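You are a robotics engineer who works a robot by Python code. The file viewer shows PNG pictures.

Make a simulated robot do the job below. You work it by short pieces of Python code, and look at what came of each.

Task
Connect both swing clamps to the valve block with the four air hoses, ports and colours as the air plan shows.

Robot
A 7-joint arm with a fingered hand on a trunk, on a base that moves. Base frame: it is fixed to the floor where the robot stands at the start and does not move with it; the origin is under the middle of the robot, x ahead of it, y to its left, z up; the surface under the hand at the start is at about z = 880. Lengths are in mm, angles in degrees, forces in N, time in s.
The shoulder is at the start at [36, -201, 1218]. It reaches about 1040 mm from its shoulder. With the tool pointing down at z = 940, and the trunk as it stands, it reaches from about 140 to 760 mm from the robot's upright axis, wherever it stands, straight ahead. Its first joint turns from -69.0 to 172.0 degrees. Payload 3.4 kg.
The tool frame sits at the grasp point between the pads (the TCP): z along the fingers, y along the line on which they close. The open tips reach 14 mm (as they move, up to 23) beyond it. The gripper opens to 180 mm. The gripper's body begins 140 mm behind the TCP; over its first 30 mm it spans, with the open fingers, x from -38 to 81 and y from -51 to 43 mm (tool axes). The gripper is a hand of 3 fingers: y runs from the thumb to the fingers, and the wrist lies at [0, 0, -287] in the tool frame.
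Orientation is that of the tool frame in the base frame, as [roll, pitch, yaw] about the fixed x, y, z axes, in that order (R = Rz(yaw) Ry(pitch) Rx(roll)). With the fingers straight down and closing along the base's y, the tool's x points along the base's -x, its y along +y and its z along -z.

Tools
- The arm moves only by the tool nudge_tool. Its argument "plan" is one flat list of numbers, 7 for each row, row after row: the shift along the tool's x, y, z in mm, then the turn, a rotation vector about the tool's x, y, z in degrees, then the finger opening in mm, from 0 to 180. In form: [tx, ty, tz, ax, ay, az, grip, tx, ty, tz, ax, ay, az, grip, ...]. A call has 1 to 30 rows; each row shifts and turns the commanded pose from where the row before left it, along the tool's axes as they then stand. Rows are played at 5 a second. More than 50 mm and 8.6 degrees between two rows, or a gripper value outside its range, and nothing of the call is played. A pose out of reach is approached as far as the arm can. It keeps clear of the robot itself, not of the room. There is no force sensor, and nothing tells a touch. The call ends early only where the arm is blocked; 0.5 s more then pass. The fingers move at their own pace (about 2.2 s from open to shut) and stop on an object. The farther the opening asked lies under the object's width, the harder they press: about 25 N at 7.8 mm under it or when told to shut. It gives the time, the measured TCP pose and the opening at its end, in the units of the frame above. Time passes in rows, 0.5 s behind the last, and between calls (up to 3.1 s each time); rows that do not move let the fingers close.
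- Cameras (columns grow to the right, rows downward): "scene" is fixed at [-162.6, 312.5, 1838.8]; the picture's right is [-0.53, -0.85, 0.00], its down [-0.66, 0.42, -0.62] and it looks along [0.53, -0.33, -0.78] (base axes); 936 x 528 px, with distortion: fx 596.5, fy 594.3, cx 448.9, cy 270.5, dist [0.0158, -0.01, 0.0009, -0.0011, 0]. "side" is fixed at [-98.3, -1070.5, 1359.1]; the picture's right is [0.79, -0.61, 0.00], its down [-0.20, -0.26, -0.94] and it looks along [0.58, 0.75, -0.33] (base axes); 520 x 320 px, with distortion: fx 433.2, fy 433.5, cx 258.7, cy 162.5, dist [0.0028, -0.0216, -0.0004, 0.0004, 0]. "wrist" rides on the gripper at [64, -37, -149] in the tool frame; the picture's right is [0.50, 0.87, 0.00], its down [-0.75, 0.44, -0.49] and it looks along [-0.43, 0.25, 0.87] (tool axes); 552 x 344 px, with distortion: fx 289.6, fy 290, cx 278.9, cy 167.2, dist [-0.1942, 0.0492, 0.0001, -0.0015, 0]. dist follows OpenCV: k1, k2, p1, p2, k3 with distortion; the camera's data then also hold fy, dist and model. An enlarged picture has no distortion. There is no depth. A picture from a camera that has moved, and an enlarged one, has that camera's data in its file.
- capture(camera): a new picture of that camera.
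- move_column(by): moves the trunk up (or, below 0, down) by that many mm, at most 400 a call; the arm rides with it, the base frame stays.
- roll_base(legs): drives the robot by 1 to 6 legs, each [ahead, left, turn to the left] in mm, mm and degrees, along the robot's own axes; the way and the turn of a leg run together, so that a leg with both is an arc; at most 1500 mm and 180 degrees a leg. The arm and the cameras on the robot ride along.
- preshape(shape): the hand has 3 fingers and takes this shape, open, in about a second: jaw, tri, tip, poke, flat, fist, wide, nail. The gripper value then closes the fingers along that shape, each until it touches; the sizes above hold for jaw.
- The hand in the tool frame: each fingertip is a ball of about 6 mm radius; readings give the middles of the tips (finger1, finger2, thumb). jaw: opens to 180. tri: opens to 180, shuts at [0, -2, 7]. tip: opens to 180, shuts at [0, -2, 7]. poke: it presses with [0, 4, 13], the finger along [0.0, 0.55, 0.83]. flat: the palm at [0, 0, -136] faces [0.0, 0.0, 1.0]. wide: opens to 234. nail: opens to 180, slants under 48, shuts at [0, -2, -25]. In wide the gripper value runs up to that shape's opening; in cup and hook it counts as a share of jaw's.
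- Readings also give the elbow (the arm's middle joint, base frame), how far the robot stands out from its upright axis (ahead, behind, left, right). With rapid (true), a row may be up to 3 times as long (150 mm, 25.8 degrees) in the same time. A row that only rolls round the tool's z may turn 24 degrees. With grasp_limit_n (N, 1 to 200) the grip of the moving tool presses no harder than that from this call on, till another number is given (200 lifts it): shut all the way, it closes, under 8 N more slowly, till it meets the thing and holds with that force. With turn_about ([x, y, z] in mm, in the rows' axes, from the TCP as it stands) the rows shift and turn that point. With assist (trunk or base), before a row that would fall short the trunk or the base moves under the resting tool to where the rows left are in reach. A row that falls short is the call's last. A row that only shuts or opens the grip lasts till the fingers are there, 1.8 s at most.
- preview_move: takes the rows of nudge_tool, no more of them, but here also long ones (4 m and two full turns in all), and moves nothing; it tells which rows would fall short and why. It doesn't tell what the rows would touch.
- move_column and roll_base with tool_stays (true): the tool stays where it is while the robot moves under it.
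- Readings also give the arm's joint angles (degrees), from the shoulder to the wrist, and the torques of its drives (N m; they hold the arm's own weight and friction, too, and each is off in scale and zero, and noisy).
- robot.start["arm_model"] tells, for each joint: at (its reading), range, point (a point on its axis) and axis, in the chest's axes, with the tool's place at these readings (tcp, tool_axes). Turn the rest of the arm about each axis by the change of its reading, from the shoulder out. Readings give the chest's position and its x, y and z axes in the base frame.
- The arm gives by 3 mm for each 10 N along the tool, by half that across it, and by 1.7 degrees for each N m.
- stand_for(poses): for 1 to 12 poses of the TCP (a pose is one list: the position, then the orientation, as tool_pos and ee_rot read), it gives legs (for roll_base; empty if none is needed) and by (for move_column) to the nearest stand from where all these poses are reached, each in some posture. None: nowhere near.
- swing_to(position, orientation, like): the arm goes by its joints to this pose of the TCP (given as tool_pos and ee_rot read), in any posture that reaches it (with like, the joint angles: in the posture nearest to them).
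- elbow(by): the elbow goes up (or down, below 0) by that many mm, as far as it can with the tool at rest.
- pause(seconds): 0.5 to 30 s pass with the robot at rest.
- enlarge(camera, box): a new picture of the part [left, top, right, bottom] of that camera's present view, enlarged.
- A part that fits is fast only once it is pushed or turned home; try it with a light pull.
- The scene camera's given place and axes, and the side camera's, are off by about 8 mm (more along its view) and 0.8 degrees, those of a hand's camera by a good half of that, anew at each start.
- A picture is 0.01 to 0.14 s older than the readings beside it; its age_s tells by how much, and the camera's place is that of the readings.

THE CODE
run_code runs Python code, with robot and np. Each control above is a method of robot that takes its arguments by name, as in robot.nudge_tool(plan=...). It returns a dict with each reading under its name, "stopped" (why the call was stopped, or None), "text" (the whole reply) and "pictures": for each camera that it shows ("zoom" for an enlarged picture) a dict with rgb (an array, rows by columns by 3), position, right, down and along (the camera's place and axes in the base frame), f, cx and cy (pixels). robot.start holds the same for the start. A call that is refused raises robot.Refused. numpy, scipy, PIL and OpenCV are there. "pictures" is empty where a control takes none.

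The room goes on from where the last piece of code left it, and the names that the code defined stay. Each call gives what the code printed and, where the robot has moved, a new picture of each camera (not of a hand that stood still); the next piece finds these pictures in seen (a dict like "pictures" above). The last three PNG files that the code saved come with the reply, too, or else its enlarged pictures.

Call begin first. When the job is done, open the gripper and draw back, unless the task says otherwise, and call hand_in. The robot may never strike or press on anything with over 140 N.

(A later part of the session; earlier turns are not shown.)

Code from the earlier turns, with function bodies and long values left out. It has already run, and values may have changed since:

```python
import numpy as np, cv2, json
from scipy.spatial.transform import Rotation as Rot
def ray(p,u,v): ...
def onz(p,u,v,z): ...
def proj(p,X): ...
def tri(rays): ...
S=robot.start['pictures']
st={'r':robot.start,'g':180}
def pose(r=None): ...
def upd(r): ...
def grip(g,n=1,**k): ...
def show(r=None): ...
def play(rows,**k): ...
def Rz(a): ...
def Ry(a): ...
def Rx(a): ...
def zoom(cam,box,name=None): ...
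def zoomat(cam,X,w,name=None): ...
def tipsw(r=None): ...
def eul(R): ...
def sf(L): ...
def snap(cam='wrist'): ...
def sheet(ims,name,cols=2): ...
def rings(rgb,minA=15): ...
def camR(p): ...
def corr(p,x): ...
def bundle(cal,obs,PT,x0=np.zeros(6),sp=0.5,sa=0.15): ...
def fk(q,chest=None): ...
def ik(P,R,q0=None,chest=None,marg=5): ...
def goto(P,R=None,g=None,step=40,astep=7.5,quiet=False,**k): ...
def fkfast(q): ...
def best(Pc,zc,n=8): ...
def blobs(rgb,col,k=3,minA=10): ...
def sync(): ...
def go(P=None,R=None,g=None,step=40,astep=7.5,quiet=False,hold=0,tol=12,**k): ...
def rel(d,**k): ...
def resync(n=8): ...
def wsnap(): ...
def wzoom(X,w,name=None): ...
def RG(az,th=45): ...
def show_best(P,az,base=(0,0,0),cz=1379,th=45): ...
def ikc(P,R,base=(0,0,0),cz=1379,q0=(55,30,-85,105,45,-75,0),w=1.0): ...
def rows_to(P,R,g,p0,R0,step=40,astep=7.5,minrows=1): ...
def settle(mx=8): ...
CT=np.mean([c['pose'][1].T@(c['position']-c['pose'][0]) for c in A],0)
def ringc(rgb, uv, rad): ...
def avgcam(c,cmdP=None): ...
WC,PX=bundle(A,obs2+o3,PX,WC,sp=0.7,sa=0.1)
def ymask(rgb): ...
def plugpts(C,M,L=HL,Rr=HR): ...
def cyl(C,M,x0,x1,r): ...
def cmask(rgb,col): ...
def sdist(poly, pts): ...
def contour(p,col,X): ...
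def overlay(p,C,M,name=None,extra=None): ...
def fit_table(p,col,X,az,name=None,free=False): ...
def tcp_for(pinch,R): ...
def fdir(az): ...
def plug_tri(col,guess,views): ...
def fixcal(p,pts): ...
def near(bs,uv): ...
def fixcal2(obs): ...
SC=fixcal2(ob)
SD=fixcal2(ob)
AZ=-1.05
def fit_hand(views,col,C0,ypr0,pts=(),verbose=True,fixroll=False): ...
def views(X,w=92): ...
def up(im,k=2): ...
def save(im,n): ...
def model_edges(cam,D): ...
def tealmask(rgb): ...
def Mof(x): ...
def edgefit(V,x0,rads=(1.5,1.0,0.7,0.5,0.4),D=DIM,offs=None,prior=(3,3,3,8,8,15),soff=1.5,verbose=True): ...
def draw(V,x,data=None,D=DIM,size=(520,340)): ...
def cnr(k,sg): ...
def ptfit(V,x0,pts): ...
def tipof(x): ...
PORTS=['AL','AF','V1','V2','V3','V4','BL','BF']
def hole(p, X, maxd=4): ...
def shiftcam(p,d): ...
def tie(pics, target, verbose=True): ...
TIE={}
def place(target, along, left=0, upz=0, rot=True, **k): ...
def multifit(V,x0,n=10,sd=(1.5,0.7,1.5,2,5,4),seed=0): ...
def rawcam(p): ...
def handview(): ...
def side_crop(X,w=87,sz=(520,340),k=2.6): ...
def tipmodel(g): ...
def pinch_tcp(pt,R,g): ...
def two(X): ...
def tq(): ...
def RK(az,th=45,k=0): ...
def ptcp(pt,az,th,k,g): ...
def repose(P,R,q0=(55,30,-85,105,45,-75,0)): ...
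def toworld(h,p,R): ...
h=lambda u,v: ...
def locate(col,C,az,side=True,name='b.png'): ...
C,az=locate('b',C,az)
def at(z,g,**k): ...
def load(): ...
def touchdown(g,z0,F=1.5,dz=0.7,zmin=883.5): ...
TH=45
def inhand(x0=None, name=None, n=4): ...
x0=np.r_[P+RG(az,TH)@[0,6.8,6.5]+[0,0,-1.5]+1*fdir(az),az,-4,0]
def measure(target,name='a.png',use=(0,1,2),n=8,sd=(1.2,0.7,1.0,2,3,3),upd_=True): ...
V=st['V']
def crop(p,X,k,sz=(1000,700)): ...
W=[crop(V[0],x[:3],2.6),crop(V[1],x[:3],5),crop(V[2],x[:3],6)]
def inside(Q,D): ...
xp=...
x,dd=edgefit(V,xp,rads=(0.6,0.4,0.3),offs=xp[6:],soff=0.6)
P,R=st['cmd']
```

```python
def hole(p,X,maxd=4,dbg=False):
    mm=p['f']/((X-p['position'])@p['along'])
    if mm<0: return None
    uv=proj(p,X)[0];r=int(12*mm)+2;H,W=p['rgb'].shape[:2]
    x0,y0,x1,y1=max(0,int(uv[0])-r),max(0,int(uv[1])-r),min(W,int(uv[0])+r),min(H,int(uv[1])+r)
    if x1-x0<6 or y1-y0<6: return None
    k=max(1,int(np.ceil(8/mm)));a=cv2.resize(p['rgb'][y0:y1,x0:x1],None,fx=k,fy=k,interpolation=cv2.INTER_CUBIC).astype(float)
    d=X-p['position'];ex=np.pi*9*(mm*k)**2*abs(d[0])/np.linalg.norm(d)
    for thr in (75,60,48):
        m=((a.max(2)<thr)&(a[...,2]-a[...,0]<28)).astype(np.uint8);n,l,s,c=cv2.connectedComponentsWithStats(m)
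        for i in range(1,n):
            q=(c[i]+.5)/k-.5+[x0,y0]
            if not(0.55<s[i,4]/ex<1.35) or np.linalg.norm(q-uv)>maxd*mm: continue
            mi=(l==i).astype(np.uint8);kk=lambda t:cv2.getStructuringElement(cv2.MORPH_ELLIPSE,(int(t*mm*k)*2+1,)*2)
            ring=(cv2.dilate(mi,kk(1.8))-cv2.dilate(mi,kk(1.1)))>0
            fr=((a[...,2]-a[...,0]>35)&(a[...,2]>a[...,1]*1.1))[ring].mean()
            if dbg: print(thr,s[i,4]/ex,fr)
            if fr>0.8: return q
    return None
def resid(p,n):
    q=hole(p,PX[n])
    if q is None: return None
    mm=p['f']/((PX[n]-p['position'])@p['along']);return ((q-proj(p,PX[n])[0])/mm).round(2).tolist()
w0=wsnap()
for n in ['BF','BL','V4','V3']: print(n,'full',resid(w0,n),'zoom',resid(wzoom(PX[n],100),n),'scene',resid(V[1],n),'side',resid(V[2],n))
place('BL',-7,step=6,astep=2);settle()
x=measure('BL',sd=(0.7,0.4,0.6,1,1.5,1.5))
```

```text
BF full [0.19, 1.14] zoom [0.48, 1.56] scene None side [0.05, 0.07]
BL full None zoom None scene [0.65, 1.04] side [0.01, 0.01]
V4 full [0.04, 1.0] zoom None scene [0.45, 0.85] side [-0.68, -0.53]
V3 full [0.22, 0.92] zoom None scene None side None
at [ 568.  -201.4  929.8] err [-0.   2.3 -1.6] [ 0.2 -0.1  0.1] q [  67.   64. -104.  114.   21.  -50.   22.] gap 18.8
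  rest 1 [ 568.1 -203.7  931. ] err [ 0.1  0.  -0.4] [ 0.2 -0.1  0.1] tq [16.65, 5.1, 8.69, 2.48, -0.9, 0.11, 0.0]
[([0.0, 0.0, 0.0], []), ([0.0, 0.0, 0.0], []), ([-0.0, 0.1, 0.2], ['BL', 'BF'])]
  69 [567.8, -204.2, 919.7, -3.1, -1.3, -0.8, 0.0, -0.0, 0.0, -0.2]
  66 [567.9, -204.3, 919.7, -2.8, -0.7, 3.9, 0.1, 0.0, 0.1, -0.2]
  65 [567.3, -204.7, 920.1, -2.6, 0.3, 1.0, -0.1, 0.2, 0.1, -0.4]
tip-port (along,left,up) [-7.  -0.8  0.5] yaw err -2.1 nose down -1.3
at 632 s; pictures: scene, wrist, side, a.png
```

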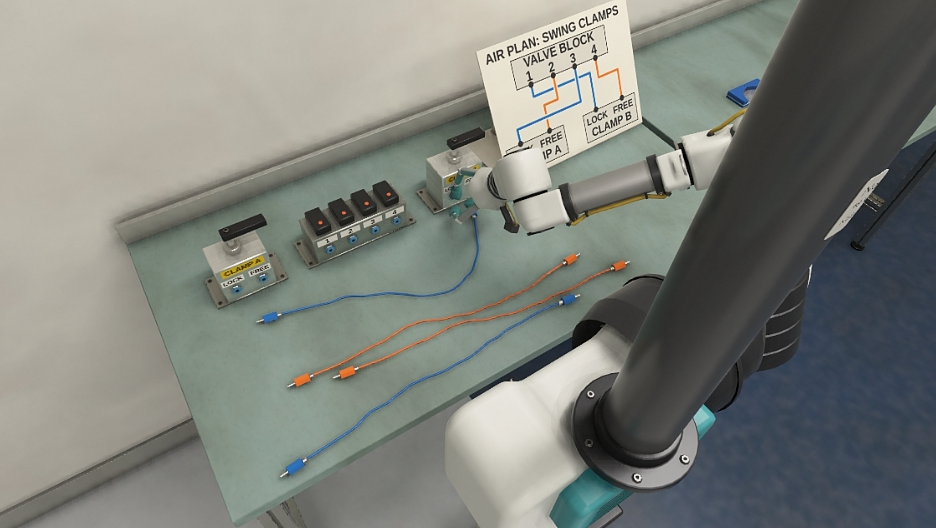

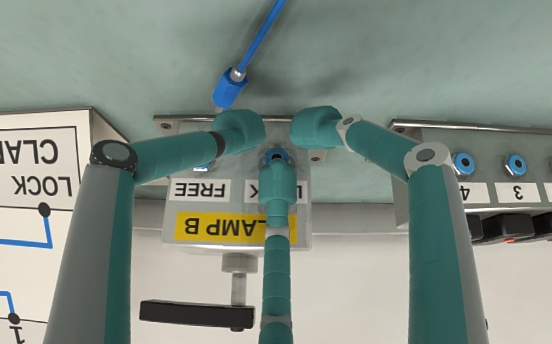

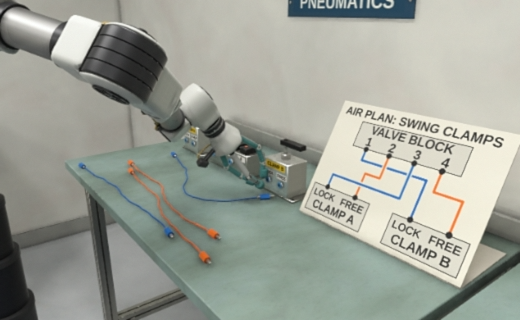

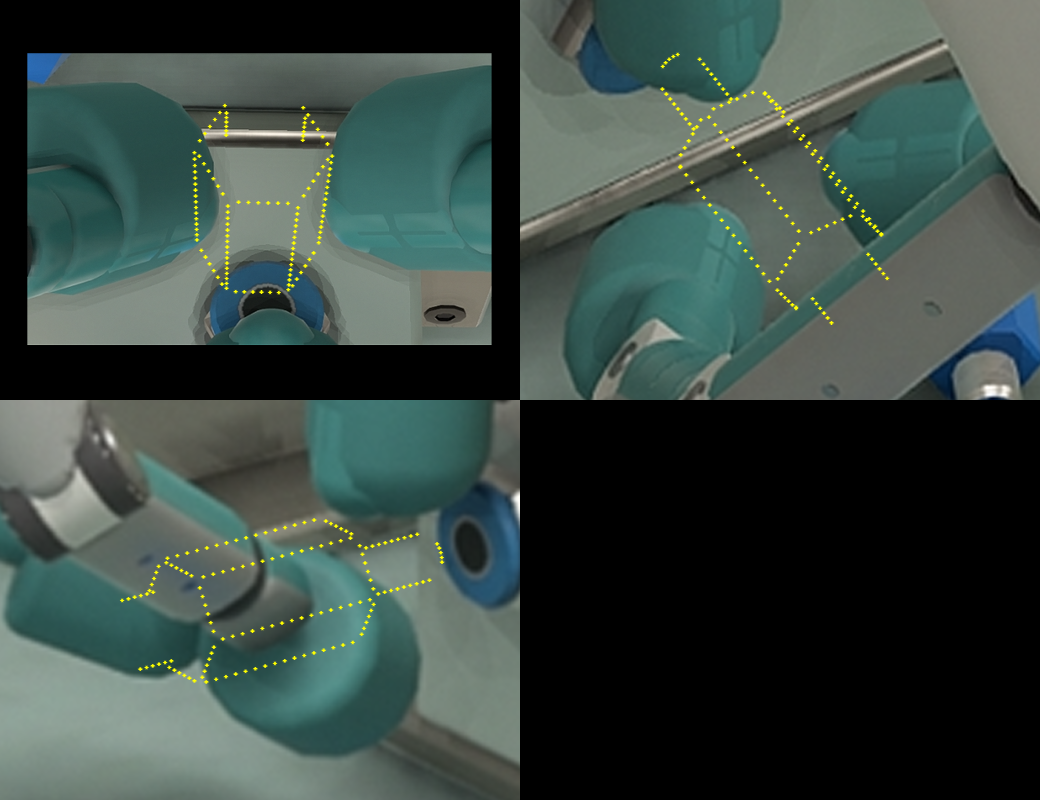

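```python
print(st['r']['text']);print(st['g'])
for i in range(3):
    r=upd(robot.pause(seconds=1));print(r['finger_gap'],r['fingertips'])
```

```text
t: 632.1
tool_pos: [568.1, -203.7, 931.0]
ee_rot: [159.0, 32.9, 143.4]
finger_gap: 17.8
shape: jaw
fingertips: [[12.5, 7.5, 6.8], [-12.2, 6.9, 8.3], [0.1, -15.3, 7.1]]
joint angles: [67.5, 64.0, -104.0, 113.7, 21.1, -50.3, 21.9]
joint torques: [16.65, 5.1, 8.69, 2.48, -0.9, 0.11, 0.0]
elbow: [139.1, -430.1, 1285.3]
trunk travel left (down, up): [-475.0, 67.0]
robot x, y, heading: [-59.4, 104.8, -0.4]
stands out: [655.0, 275.0, 268.0, 617.0]
chest position: [-55.2, 95.9, 1370.1]
chest axes: [[1.0, -0.0019, -0.0046], [0.0019, 1.0, 0.0052], [0.0046, -0.0052, 1.0]]
17
17.8 [[12.5, 7.5, 6.8], [-12.2, 6.9, 8.3], [0.1, -15.3, 7.1]]
17.8 [[12.5, 7.5, 6.8], [-12.2, 6.9, 8.3], [0.1, -15.3, 7.1]]
17.8 [[12.5, 7.5, 6.8], [-12.2, 6.9, 8.3], [0.1, -15.3, 7.1]]
at 635 s; pictures: scene, wrist, side
```

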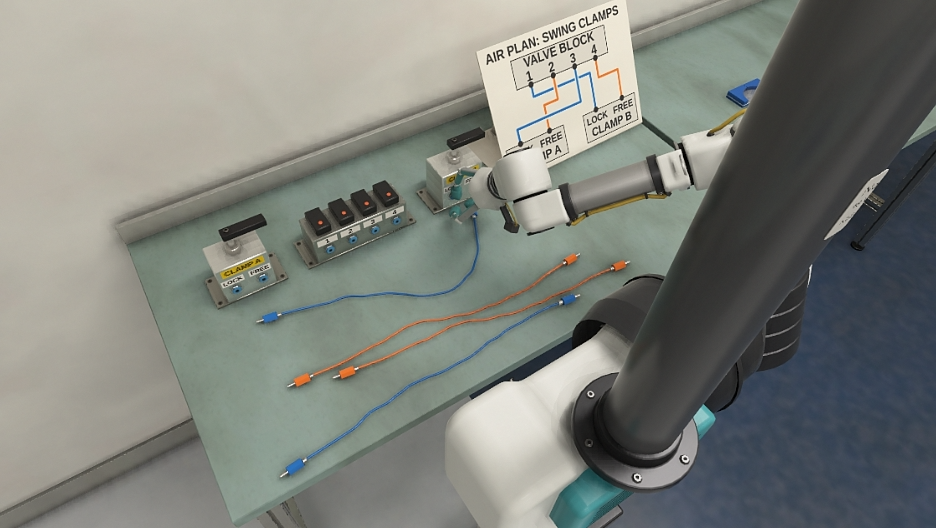

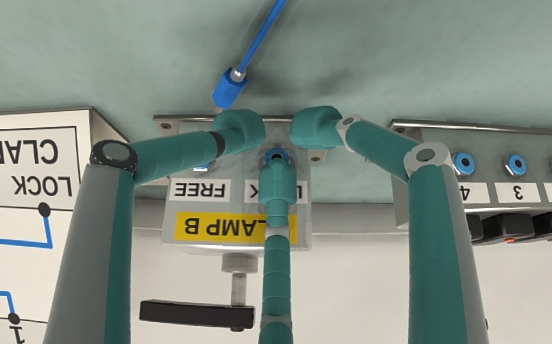

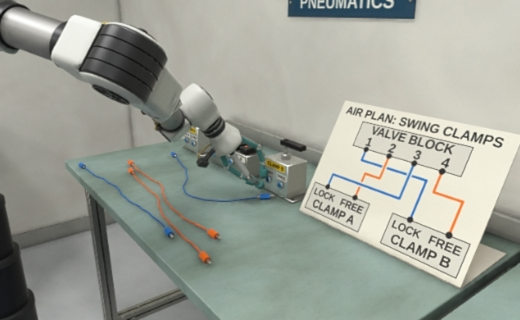

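```python
C=onz(corr(seen['wrist'],WC),229,88,887);print(C)
go(g=40,hold=3,quiet=True)
rel([-40,0,15],step=12,quiet=True);rel([-30,-20,70],step=15,quiet=True)
az=-30
def RB(az,yaw=12,lean=0): return RG(az+180+yaw,lean)
go([500,-225,1060],RG(-120,0),step=20,astep=5)
go([520,-230,1040],RB(az),step=20,astep=6)
go(C+[-25,12,75],step=15);settle()
z1=wzoom(C,110);C,az=fit_table(z1,'b',C,az,'a.png');print(st['r']['elbow'])
```

```text
[ 568. -234.  887.]
at [ 500.3 -223.7 1059.8] err [ 0.3  1.3 -0.2] [ 0.3 -0.2 -0.1] q [ 90.  60. -94. 107.  89. -86. -12.] gap 40.9
at [ 521.1 -229.7 1039.1] err [ 1.1  0.3 -0.9] [ 0.2  0.2 -0.1] q [ 86.  57. -92. 102.  86. -85.  63.] gap 40.9
at [ 544.7 -221.8  960.3] err [ 1.7  0.2 -1.7] [ 0.2  0.2 -0.1] q [ 78.  52. -93.  93.  82. -78.  60.] gap 40.9
  rest 1 [ 544.3 -221.8  960.8] err [ 1.3  0.2 -1.2] [ 0.2  0.2 -0.1] tq [22.83, 2.18, 9.67, 0.62, -0.76, 0.09, -0.01]
plug [569.32, -235.76, -27.39] med res 0.07 306
[219.0, -379.4, 1327.5]
at 654 s; pictures: scene, wrist, side, a.png
```

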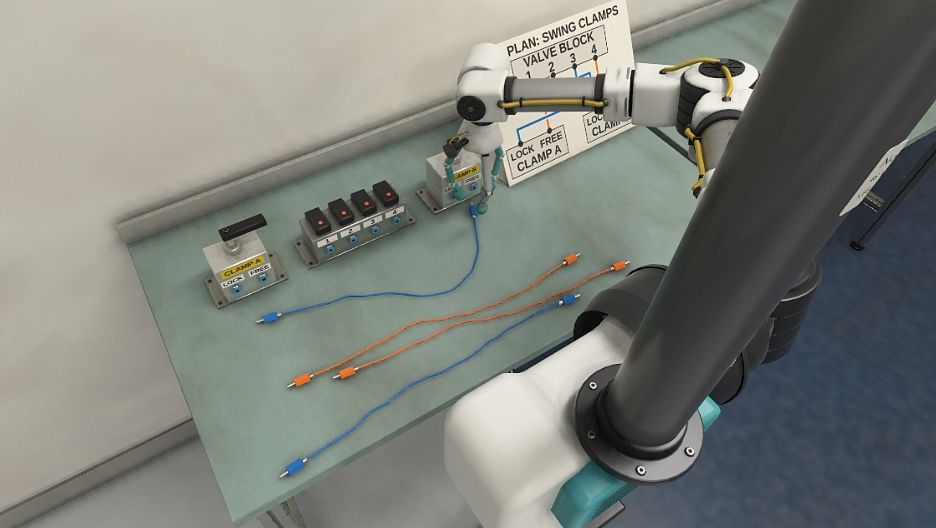

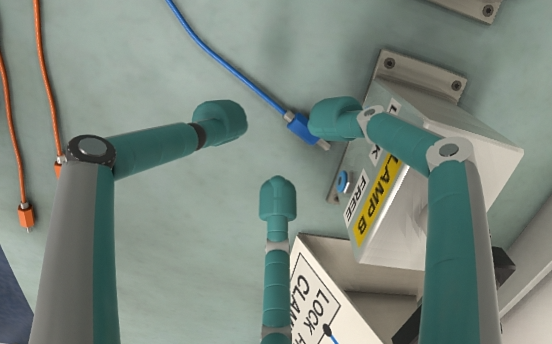

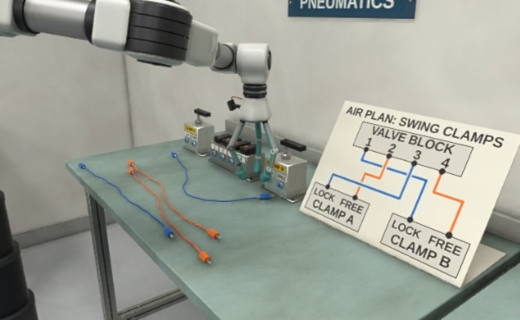

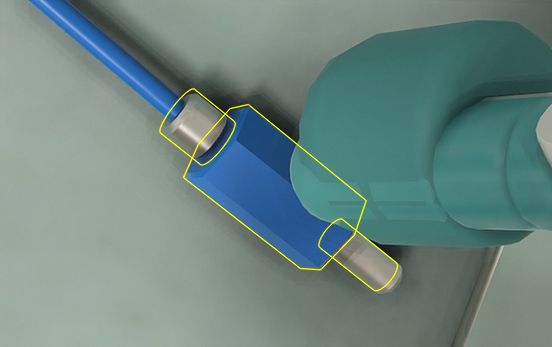

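```python
go([500,-225,1040],step=20,quiet=True)
go([480,-225,1040],RK(az,20,1),30,step=20,astep=6,quiet=True)
TH=45
go(ptcp(C+[0,0,55]-25*fdir(az),az,TH,1,30),RK(az,TH,1),step=15,astep=4,quiet=True);settle()
C,az=locate('b',C,az)
pin=C-3*fdir(az)
at(915,27,step=10);at(893,27,step=6);settle();t0=tq()
zt=touchdown(24,890)
at(zt-2.5,24,hold=1);print(load())
at(zt-4.5,16,hold=6,grasp_limit_n=6);print(load(),st['r']['finger_gap'],st['r']['fingertips'])
ims=two(C)
rel([0,0,9],step=3,hold=1,quiet=True);print(load(),st['r']['finger_gap'],st['r']['fingertips']);ims+=two(C)
rel(-25*fdir(az)+[-10,0,0],step=5,hold=1,quiet=True);print(load(),st['r']['finger_gap'],st['r']['fingertips']);ims+=two(pose()[0]-[0,0,10])
sheet(ims,'a.png')
```

```text
rest 1 [ 549.5 -224.9  953.3] err [ 0.2  0.5 -1.1] [ 0.4  0.3 -0.1] tq [17.52, 4.21, 8.17, 3.01, -0.98, -0.12, -0.01]
plug [570.17, -235.56, -27.47] med res 0.05 449
fit [570.4, -235.6, 886.7, -27.4, -1.5, 0.1, -0.8, 0.6] n [123, 131] med 0.24
  rest 1 [ 569.  -237.4  904.1] err [-0.4 -2.2 -0.7] [ 0.4  0.3 -0.1] tq [18.09, 4.63, 8.1, 2.66, -0.9, -0.15, -0.05]
  890 [ 0.4 -0.3 -0.6] 888.7
  889.3 [-0.6  0.1  0.7] 888.2
  888.6 [-0.3 -0.   0.1] 888.2
  887.9 [-0.6 -0.2  2.3] 887.6
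[-0.3 -0.8  4.1]
[ 0.3 -2.3  6.6] 20.4 [[11.2, 8.4, 5.7], [-7.2, 3.7, 5.0], [0.3, -13.4, 4.6]]
[ 0.5 -0.2 -0.9] 19.0 [[12.3, 6.7, 7.1], [-9.2, 4.9, 4.9], [-0.5, -15.0, 6.3]]
[ 2.6 -0.8 -1.8] 16.9 [[12.3, 6.7, 7.1], [-7.5, 5.8, 5.5], [-0.6, -14.3, 7.2]]
at 681 s; pictures: scene, wrist, side, b.png, a.png
```

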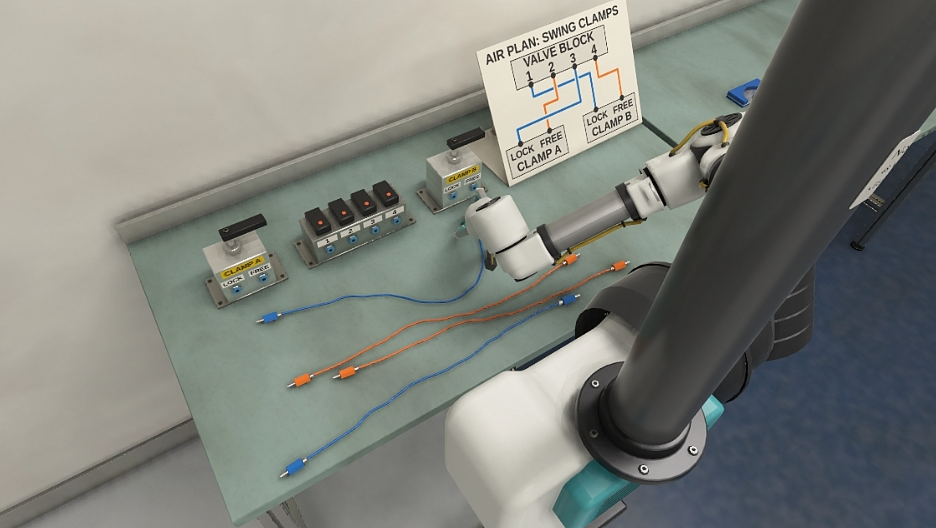

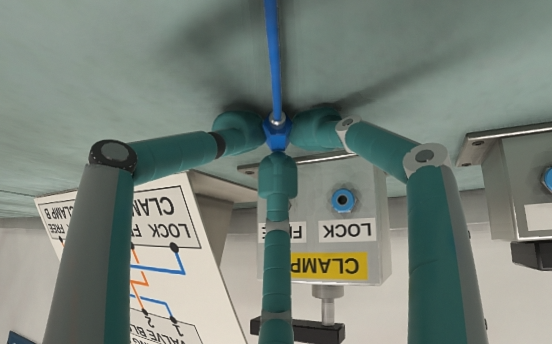

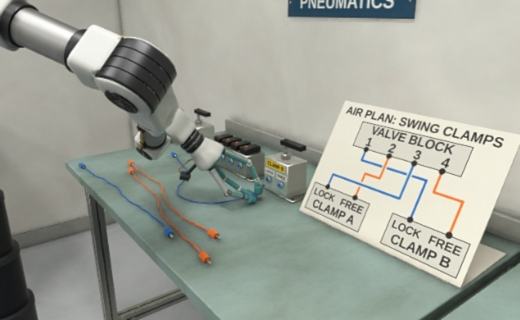

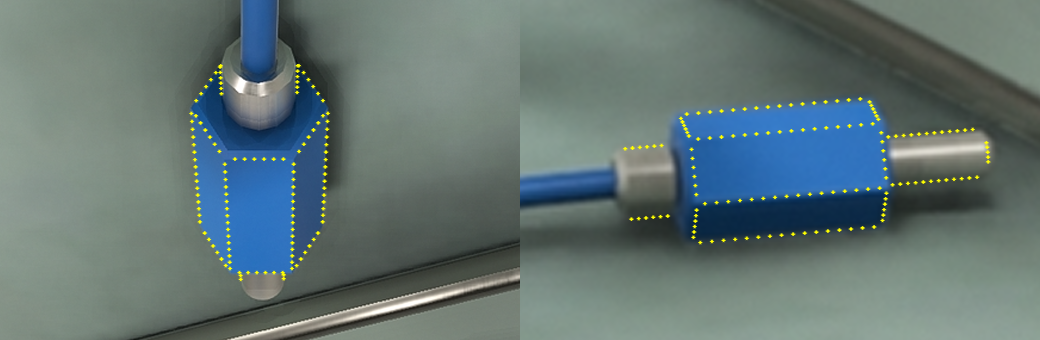

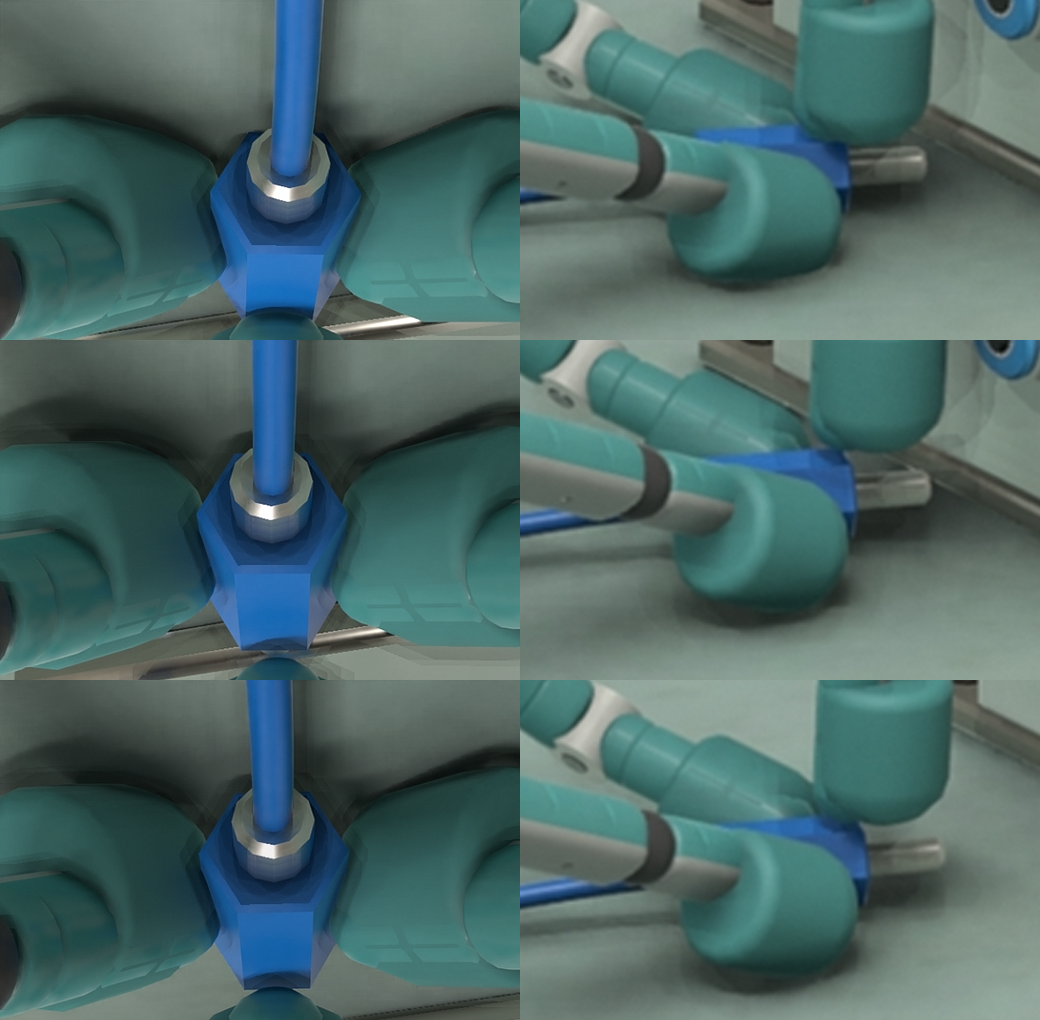

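```python
rel([-12,3,0],step=5,quiet=True)
rel([0,0,-4.5],step=3,hold=1,quiet=True)
go(g=30,hold=4,quiet=True)
C=np.r_[(st['cmd'][0]+RG(az,TH)@[0,7,7])[:2],887]+3*fdir(az)
rel([-10,0,45],step=12,quiet=True)
go([490,-222,1020],RK(az,20,1),40,step=20,astep=6,quiet=True)
go([500,-222,1010],RB(az),step=20,astep=6,quiet=True)
go(C+[-8,3,60],step=15);settle()
C,az=locate('b',C,az,side=False);print(C,az)
```

```text
at [ 520.4 -220.2  943.9] err [ 2.2 -2.1 -3.1] [0.1 0.2 0. ] q [ 76.  54. -93.  98.  79. -77.  61.] gap 39.2
  rest 1 [ 520.3 -220.   943.9] err [ 2.1 -1.9 -3.1] [ 0.1  0.2 -0.1] tq [21.73, 2.7, 9.59, 0.95, -0.8, 0.04, -0.01]
plug [524.63, -220.19, -25.99] med res 0.05 440
fit [524.6, -220.3, 886.5, -25.3, -2.5, 0.0] n [114] med 0.3
[ 524.6 -220.3  886.5] -25.257741746552675
at 698 s; pictures: scene, wrist, side, b.png
```

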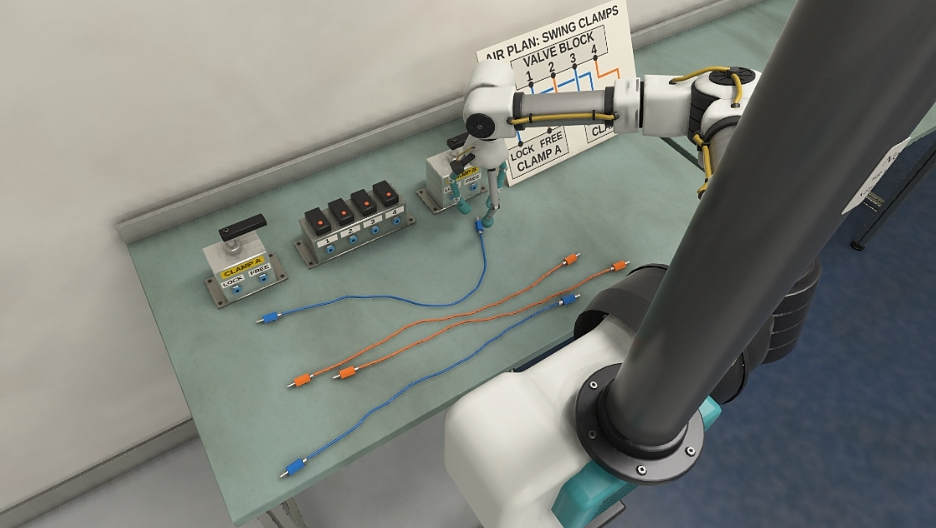

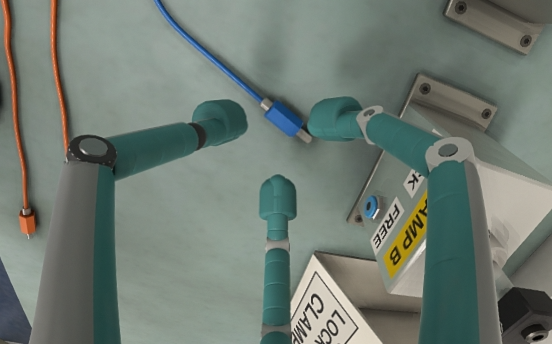

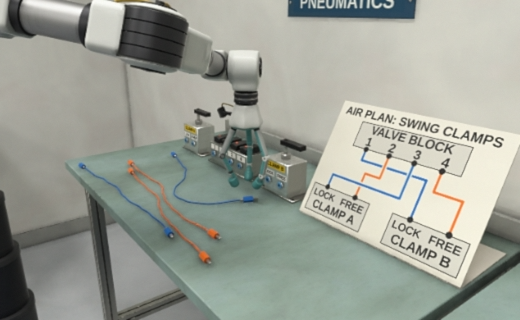

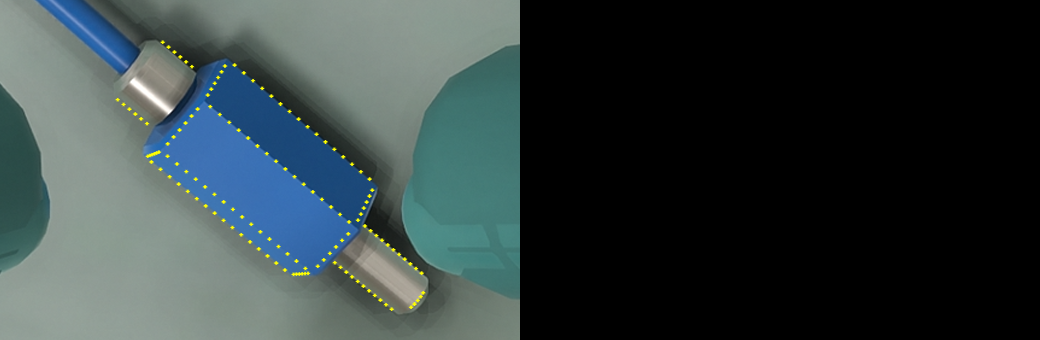

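```python
def trim():
    # bring my record of the commanded pose in line with the readings
    w=snap();p,R=pose();p2=w['position']-R@CT;e=(p+p2)/2-st['cmd'][0]
    er=Rot.from_matrix(R@st['cmd'][1].T).as_rotvec()
    st['cmd']=(st['cmd'][0]+e*0.8,Rot.from_rotvec(er*0.8).as_matrix()@st['cmd'][1]);return e
print(trim())
YAW=12;az=-25.6
def atB(z,g=None,s=-4,**k):
    R=RB(az,YAW);k.setdefault('quiet',True)
    return go(np.r_[(C+s*fdir(az))[:2],z]-R@np.array([0,7.5,7.]),R,g,**k)
def touchB(z0,F=1.5,dz=0.7,zmin=883.5,**k):
    z=z0
    while z>=zmin:
        atB(z,hold=1,**k);f=load()
        if f[2]>F: break
        z-=dz
    print('touch',round(z,1),f,tipsw()[:,2]);return z
atB(905,36,step=10);settle();print(trim());atB(892,step=5,hold=2);t0=tq()
BOX=[213,92,353,180]
zt=touchB(889)
ims=two(C)
atB(zt+0.3,24,hold=4);print(load(),st['r']['finger_gap'],st['r']['fingertips']);ims+=two(C)
sheet(ims,'a.png')
```

```text
[ 1.9 -1.7 -2.5]
  rest 1 [ 511.7 -216.6  913.3] err [-2.   0.3  1.3] [ 0.1 -0.1 -0. ] tq [21.59, 3.14, 9.6, 1.2, -0.79, 0.07, -0.04]
[-1.7 -0.3  1.2]
touch 889 [-0.8 -0.1  2.4] [889.3 888.9 888.7]
[-0.1 -0.1  1.5] 25.0 [[15.6, 9.4, 6.5], [-16.2, 9.2, 6.6], [0.6, -19.1, 7.2]]
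at 707 s; pictures: scene, wrist, side, a.png
```

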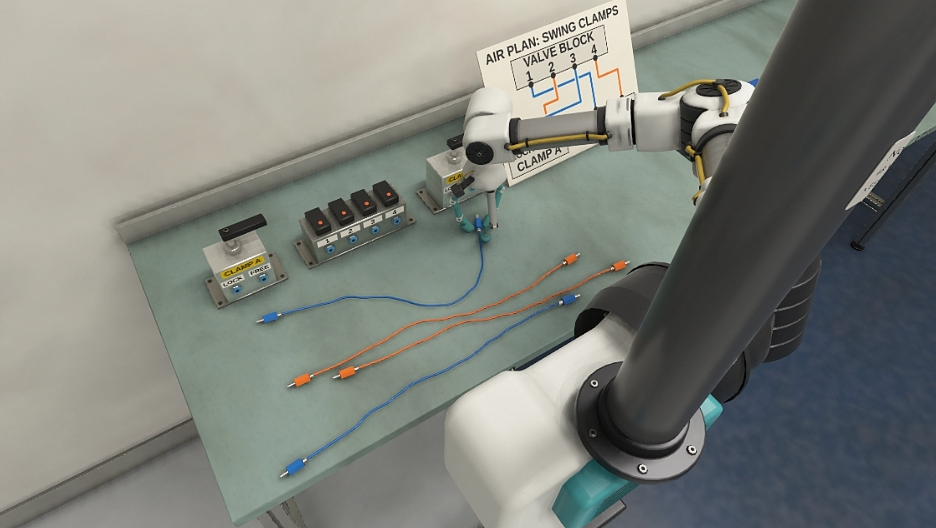

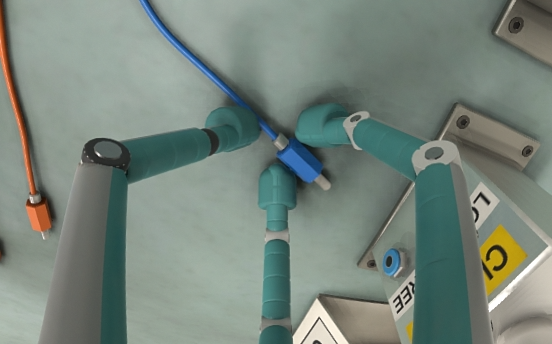

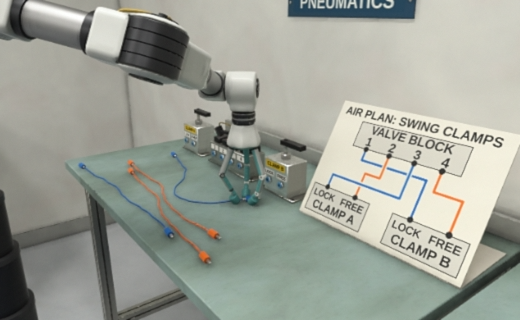

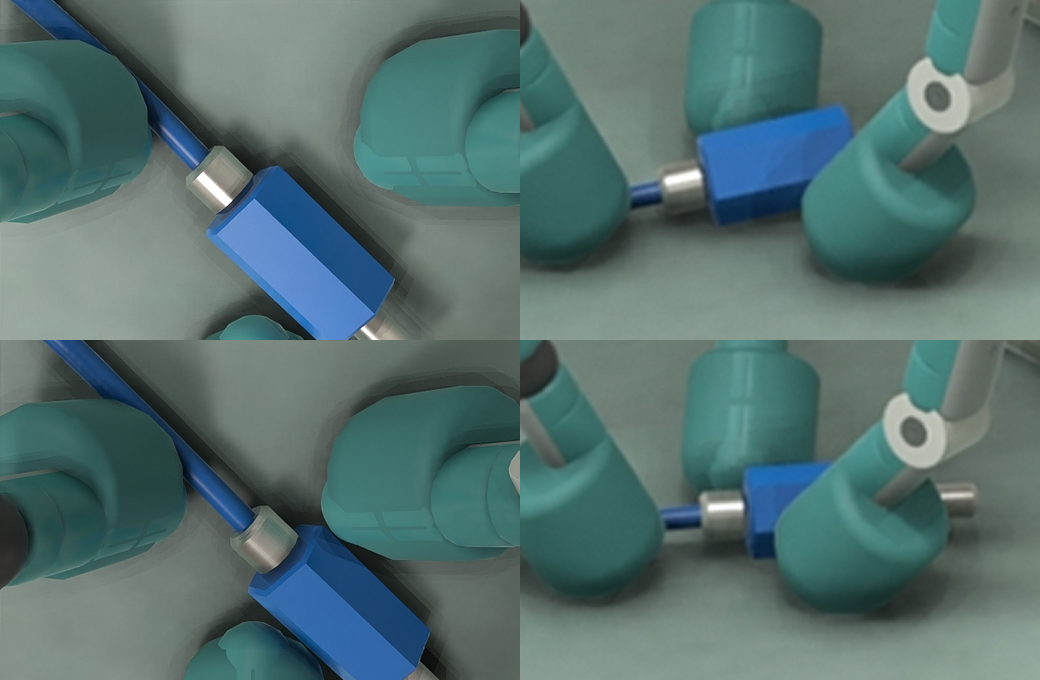

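```python
atB(897,step=3);atB(897,34,hold=2);rel([0,0,50],step=12,quiet=True)
C=C+6*fdir(az);az=-32
go([495,-215,1010],step=20,quiet=True)
go([480,-205,1010],RK(az,20,1),30,step=20,astep=6,quiet=True)
TH=48
go(ptcp(C+[0,0,50]-20*fdir(az),az,TH,1,30),RK(az,TH,1),step=15,astep=4,quiet=True);settle();trim()
C,az=locate('b',C,az)
pin=C-3*fdir(az)
at(915,27,step=10);at(893,27,step=6);settle();t0=tq()
zt=touchdown(24,890.5)
at(zt-1,24,hold=1);print(load())
BOX=[223,90,333,159]
at(zt-3,0,hold=10,grasp_limit_n=6);print(load(),st['r']['finger_gap'],st['r']['fingertips'])
ims=two(C)
rel([0,0,9],step=3,hold=1,quiet=True);print(load(),st['r']['finger_gap'],st['r']['fingertips']);ims+=two(C)
for i in range(4):
    rel([0,12*(-1)**i,0],step=3,hold=10,quiet=True);print(st['r']['t'],st['r']['finger_gap'],st['r']['fingertips'])
ims+=two(C)
sheet(ims,'a.png')
```

```text
rest 1 [ 514.3 -213.   949.5] err [-0.3  0.3  0.5] [-0.   0.3  0.1] tq [16.34, 4.57, 7.54, 3.77, -1.02, -0.17, -0.01]
plug [533.61, -223.19, -29.61] med res 0.05 446
fit [533.2, -222.9, 887.1, -29.4, -1.4, -0.1, -1.2, 1.7] n [123, 129] med 0.27
  rest 1 [ 532.2 -219.4  904.9] err [ 0.5  2.6 -0. ] [ 0.2 -0.3 -0.1] tq [16.76, 5.12, 7.38, 3.48, -0.97, -0.2, -0.01]
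  890.5 [-0.4 -0.1  0.2] 888.4
  889.8 [-0.6 -0.1  0.8] 887.5
  889.1 [-1.2  0.2  1.1] 886.9
  888.4 [-1.3  0.4  1.6] 888.5
[ 0.  -0.5  2.3]
[ 2.3 -1.7  6.3] 15.8 [[12.5, 10.1, 7.1], [-8.2, 3.9, 6.7], [0.1, -11.3, 5.7]]
[ 0.2 -0.2 -0. ] 12.0 [[11.3, 7.4, 6.8], [-3.2, 2.2, 5.4], [0.1, -11.0, 5.7]]
737.7 9.8 [[8.7, 7.9, 6.9], [-1.7, 0.7, 4.2], [0.3, -8.3, 5.8]]
741.2 11.0 [[8.7, 7.9, 6.9], [-1.7, 0.7, 4.2], [0.3, -8.3, 5.8]]
744.7 10.6 [[9.8, 6.9, 7.4], [-0.3, 1.1, 4.0], [0.3, -8.3, 5.8]]
748.2 10.6 [[9.9, 8.5, 6.6], [-1.1, 0.5, 5.7], [-0.4, -9.5, 5.0]]
at 748 s; pictures: scene, wrist, side, b.png, a.png
```

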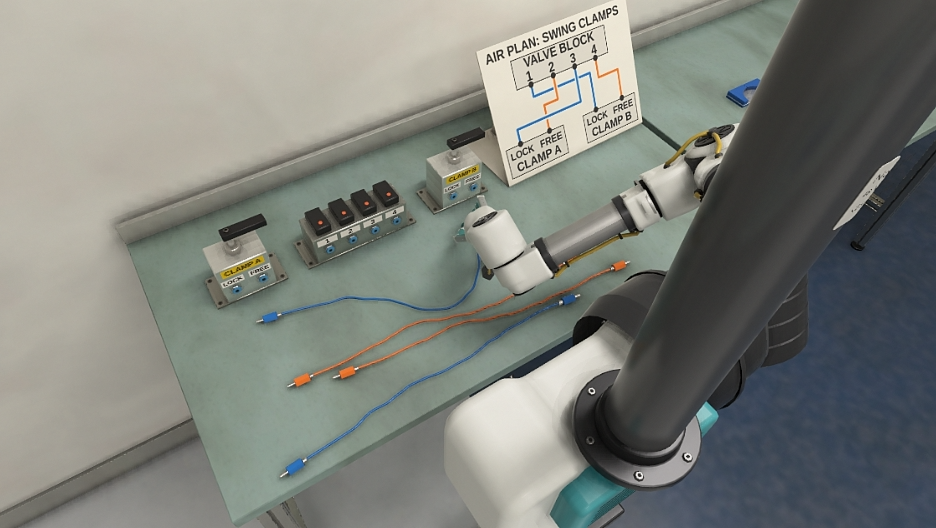

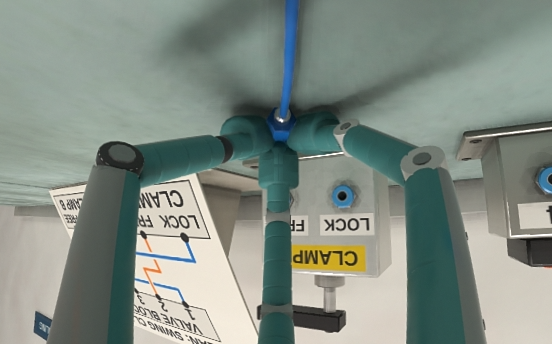

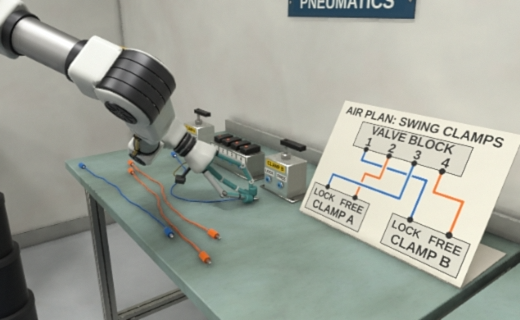

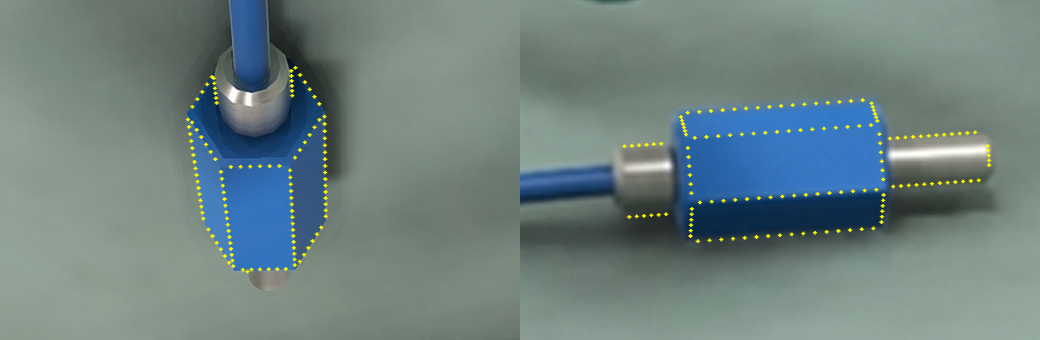

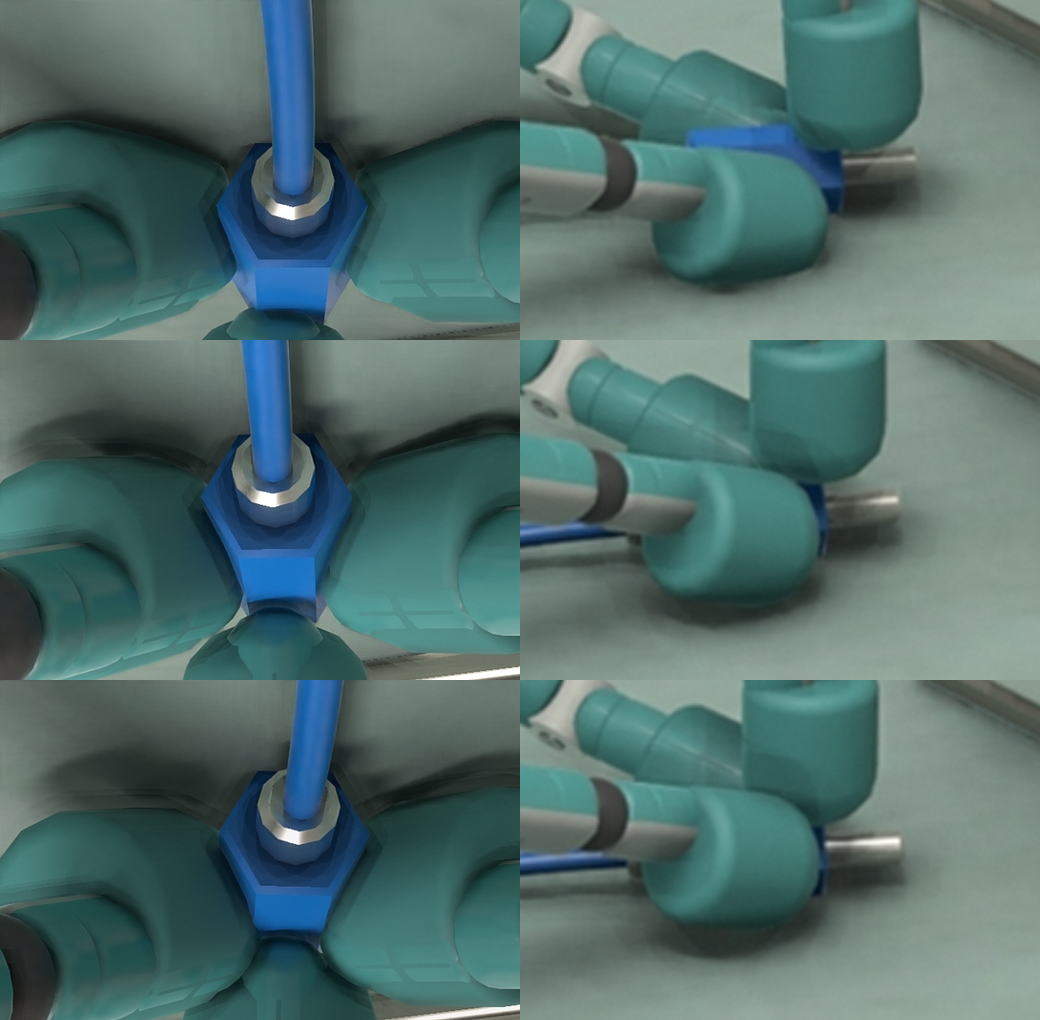

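```python
go(g=30,hold=5,quiet=True);rel([-8,4,25],step=8,quiet=True);settle();trim()
TH=45
C,az=locate('b',C-3*fdir(az),az)
def pinch(s=-3,asked=16.5):
    global pin,t0,zt
    pin=C+s*fdir(az)
    at(905,27,step=8);at(893,27,step=6);settle();t0=tq()
    z=890.5
    while z>=884:
        at(z,24,hold=1);f=load()
        if f[2]>1.5: break
        z-=0.7
    zt=z;print('touch',round(z,1),f)
    at(zt-2.5,asked,hold=6,grasp_limit_n=6);print(load(),st['r']['finger_gap'],st['r']['fingertips'])
    rel([0,0,10],step=3,hold=1,quiet=True);print(load(),st['r']['finger_gap'],st['r']['fingertips'])
# centre line of the first orange hose from the scene picture
def hoseline(p,col,z=882.3):
    m=cmask(p['rgb'],col);from scipy.ndimage import distance_transform_edt,maximum_filter
    d=distance_transform_edt(m);sk=(d>=maximum_filter(d,3)-0.3)&(d>0.9)
    uv=np.argwhere(sk)[:,::-1].astype(float)
    K=np.array([[p['f'],0,p['cx']],[0,p.get('fy',p['f']),p['cy']],[0,0,1.]])
    n=cv2.undistortPoints(uv[:,None],K,np.array(p.get('dist',np.zeros(5)),float))[:,0]
    D=p['along']+n[:,:1]*p['right']+n[:,1:]*p['down'];t=(z-p['position'][2])/D[:,2]
    return (p['position']+D*t[:,None])[t>0]
H=hoseline(corr(S['scene'],SC),'o')
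for y in range(-280,-80,25): print(y,np.sort(H[np.abs(H[:,1]-y)<1.2][:,0]).round(0))
pinch();sheet(two(C),'a.png')
```

```text
rest 1 [ 520.3 -215.2  924.9] err [ 0.5  0.6 -1.4] [ 0.2 -0.3 -0.1] tq [16.24, 5.06, 7.67, 3.73, -1.04, -0.19, 0.01]
plug [529.12, -218.99, -31.84] med res 0.07 483
fit [529.0, -218.8, 886.9, -32.0, -1.0, 0.0, 0.2, 0.8] n [123, 96] med 0.29
-280 [353.]
-255 [294. 295.]
-230 [298. 349.]
-205 [297. 349. 350.]
-180 [302. 351. 354.]
-155 [304. 307.]
-130 [312. 315. 352. 355.]
-105 [320. 353. 718.]
  rest 1 [ 528.5 -217.4  905.1] err [0.4 0.9 0.3] [ 0.1  0.1 -0. ] tq [17.17, 4.82, 7.76, 3.46, -1.0, -0.16, -0.01]
touch 886.3 [-0.1 -0.4  2.7]
[ 0.5 -1.2  4.2] 21.1 [[11.0, 8.5, 6.0], [-8.3, 5.7, 3.5], [0.6, -13.0, 4.9]]
[-0.1  0.2 -0.1] 19.6 [[12.4, 6.6, 7.5], [-9.8, 5.5, 4.0], [0.0, -15.8, 7.3]]
at 767 s; pictures: scene, wrist, side, b.png, a.png
```

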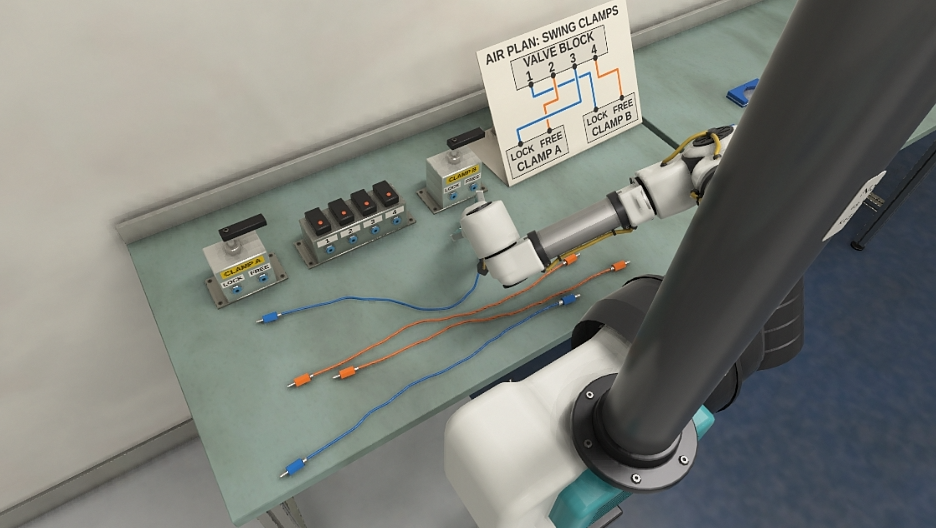

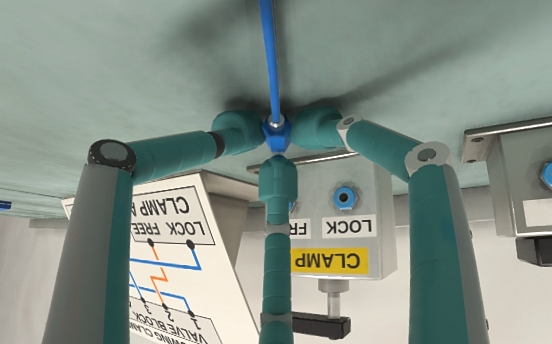

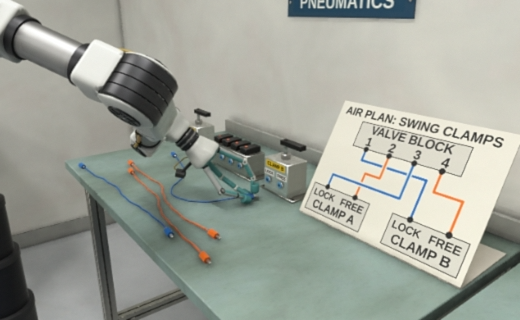

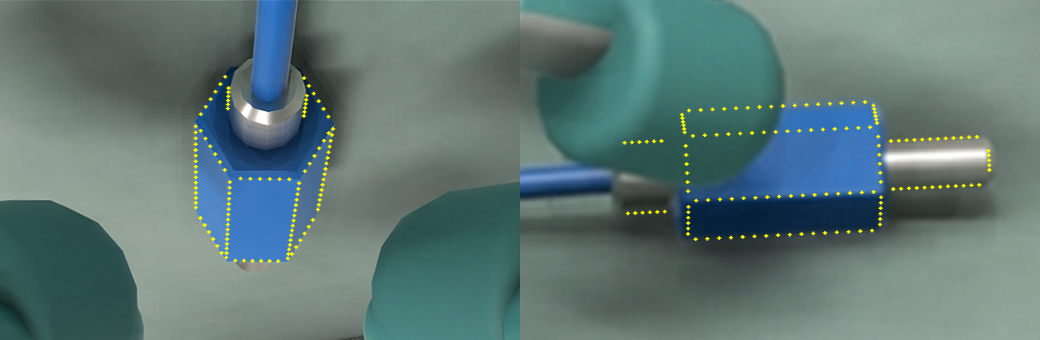

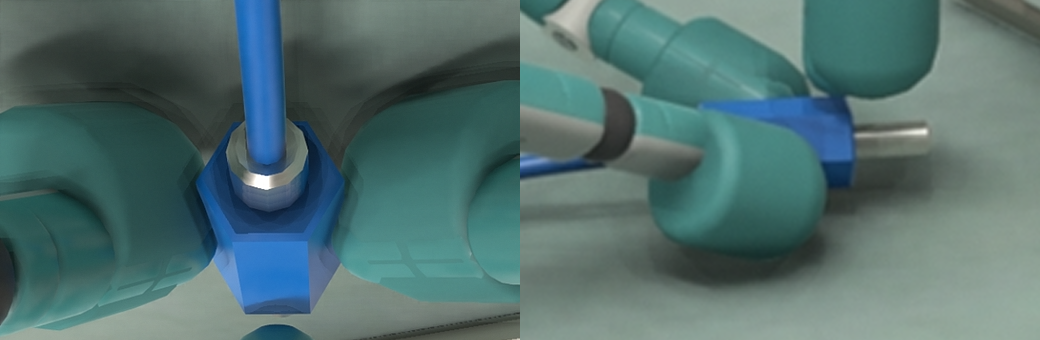

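```python
def setref():
    st['ref']=handview()['rgb'].astype(np.float32)
def slip():
    a=handview()['rgb'].astype(np.float32);T=st['ref'][195:300,225:320]
    f=lambda m:cv2.GaussianBlur(cv2.Laplacian(cv2.GaussianBlur(m,(0,0),1.5),cv2.CV_32F),(0,0),0.8)
    r=cv2.matchTemplate(f(a)[150:340,190:355],f(st['ref'])[195:300,225:320],cv2.TM_CCOEFF_NORMED);_,mx,_,l=cv2.minMaxLoc(r)
    return round((l[0]-35)/8.8,1),round((l[1]-45)/8.8,1),round(mx,2)
def stat(): print('   t',st['r']['t'],'gap',st['r']['finger_gap'],st['r']['fingertips'],'slip',slip())
setref()
P,R=st['cmd']
x0=np.r_[P+RG(az,TH)@[0,7,6.5]+1.5*fdir(az),az,-3,0]
V=[toworld(handview(),P,R)]
x=multifit(V,x0,n=20,sd=(2,0.7,1.2,2,3,3));ims=draw(V,x)
st['inC']=R.T@(x[:3]-P);st['inM']=R.T@Mof(x)
print(((np.array(st['r']['fingertips'])-st['inC'])@st['inM']).round(1))
place('BL',-45,left=-5,upz=-24,step=6,astep=3);stat();ims.append(handview()['rgb'][:340,:520])
place('BL',-35,left=0,upz=-22,step=6,astep=3);stat();ims.append(handview()['rgb'][:340,:520])
sheet(ims,'a.png')
```

```text
93 [528.3, -218.3, 892.2, -30.2, -1.1, 0.1]
  91 [528.2, -218.2, 892.3, -30.3, -1.1, 0.1]
  76 [528.1, -217.9, 892.7, -30.8, 1.0, 1.3]
[[ -1.6  11.9   1. ]
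 [  9.   -0.5  16.5]
 [ -2.9 -13.7   0.9]]
at [ 527.4 -207.   907.8] err [-0.5  1.6  0.4] [-0.1 -0.2  0.2] q [  63.   67. -110.  116.    2.  -50.   38.] gap 19.4
   t 771.1 gap 19.4 [[11.8, 8.4, 7.2], [-9.8, 5.5, 4.0], [0.3, -14.6, 5.8]] slip (0.9, -0.1, 0.39)
at [ 538.3 -203.2  909.2] err [ 0.3  0.5 -0.2] [ 0.  -0.   0.3] q [  64.   66. -109.  115.    3.  -50.   37.] gap 18.8
   t 771.9 gap 18.8 [[11.8, 8.4, 7.2], [-9.1, 5.0, 5.6], [0.3, -14.6, 5.8]] slip (1.0, -0.1, 0.4)
at 772 s; pictures: scene, wrist, side, a.png
```

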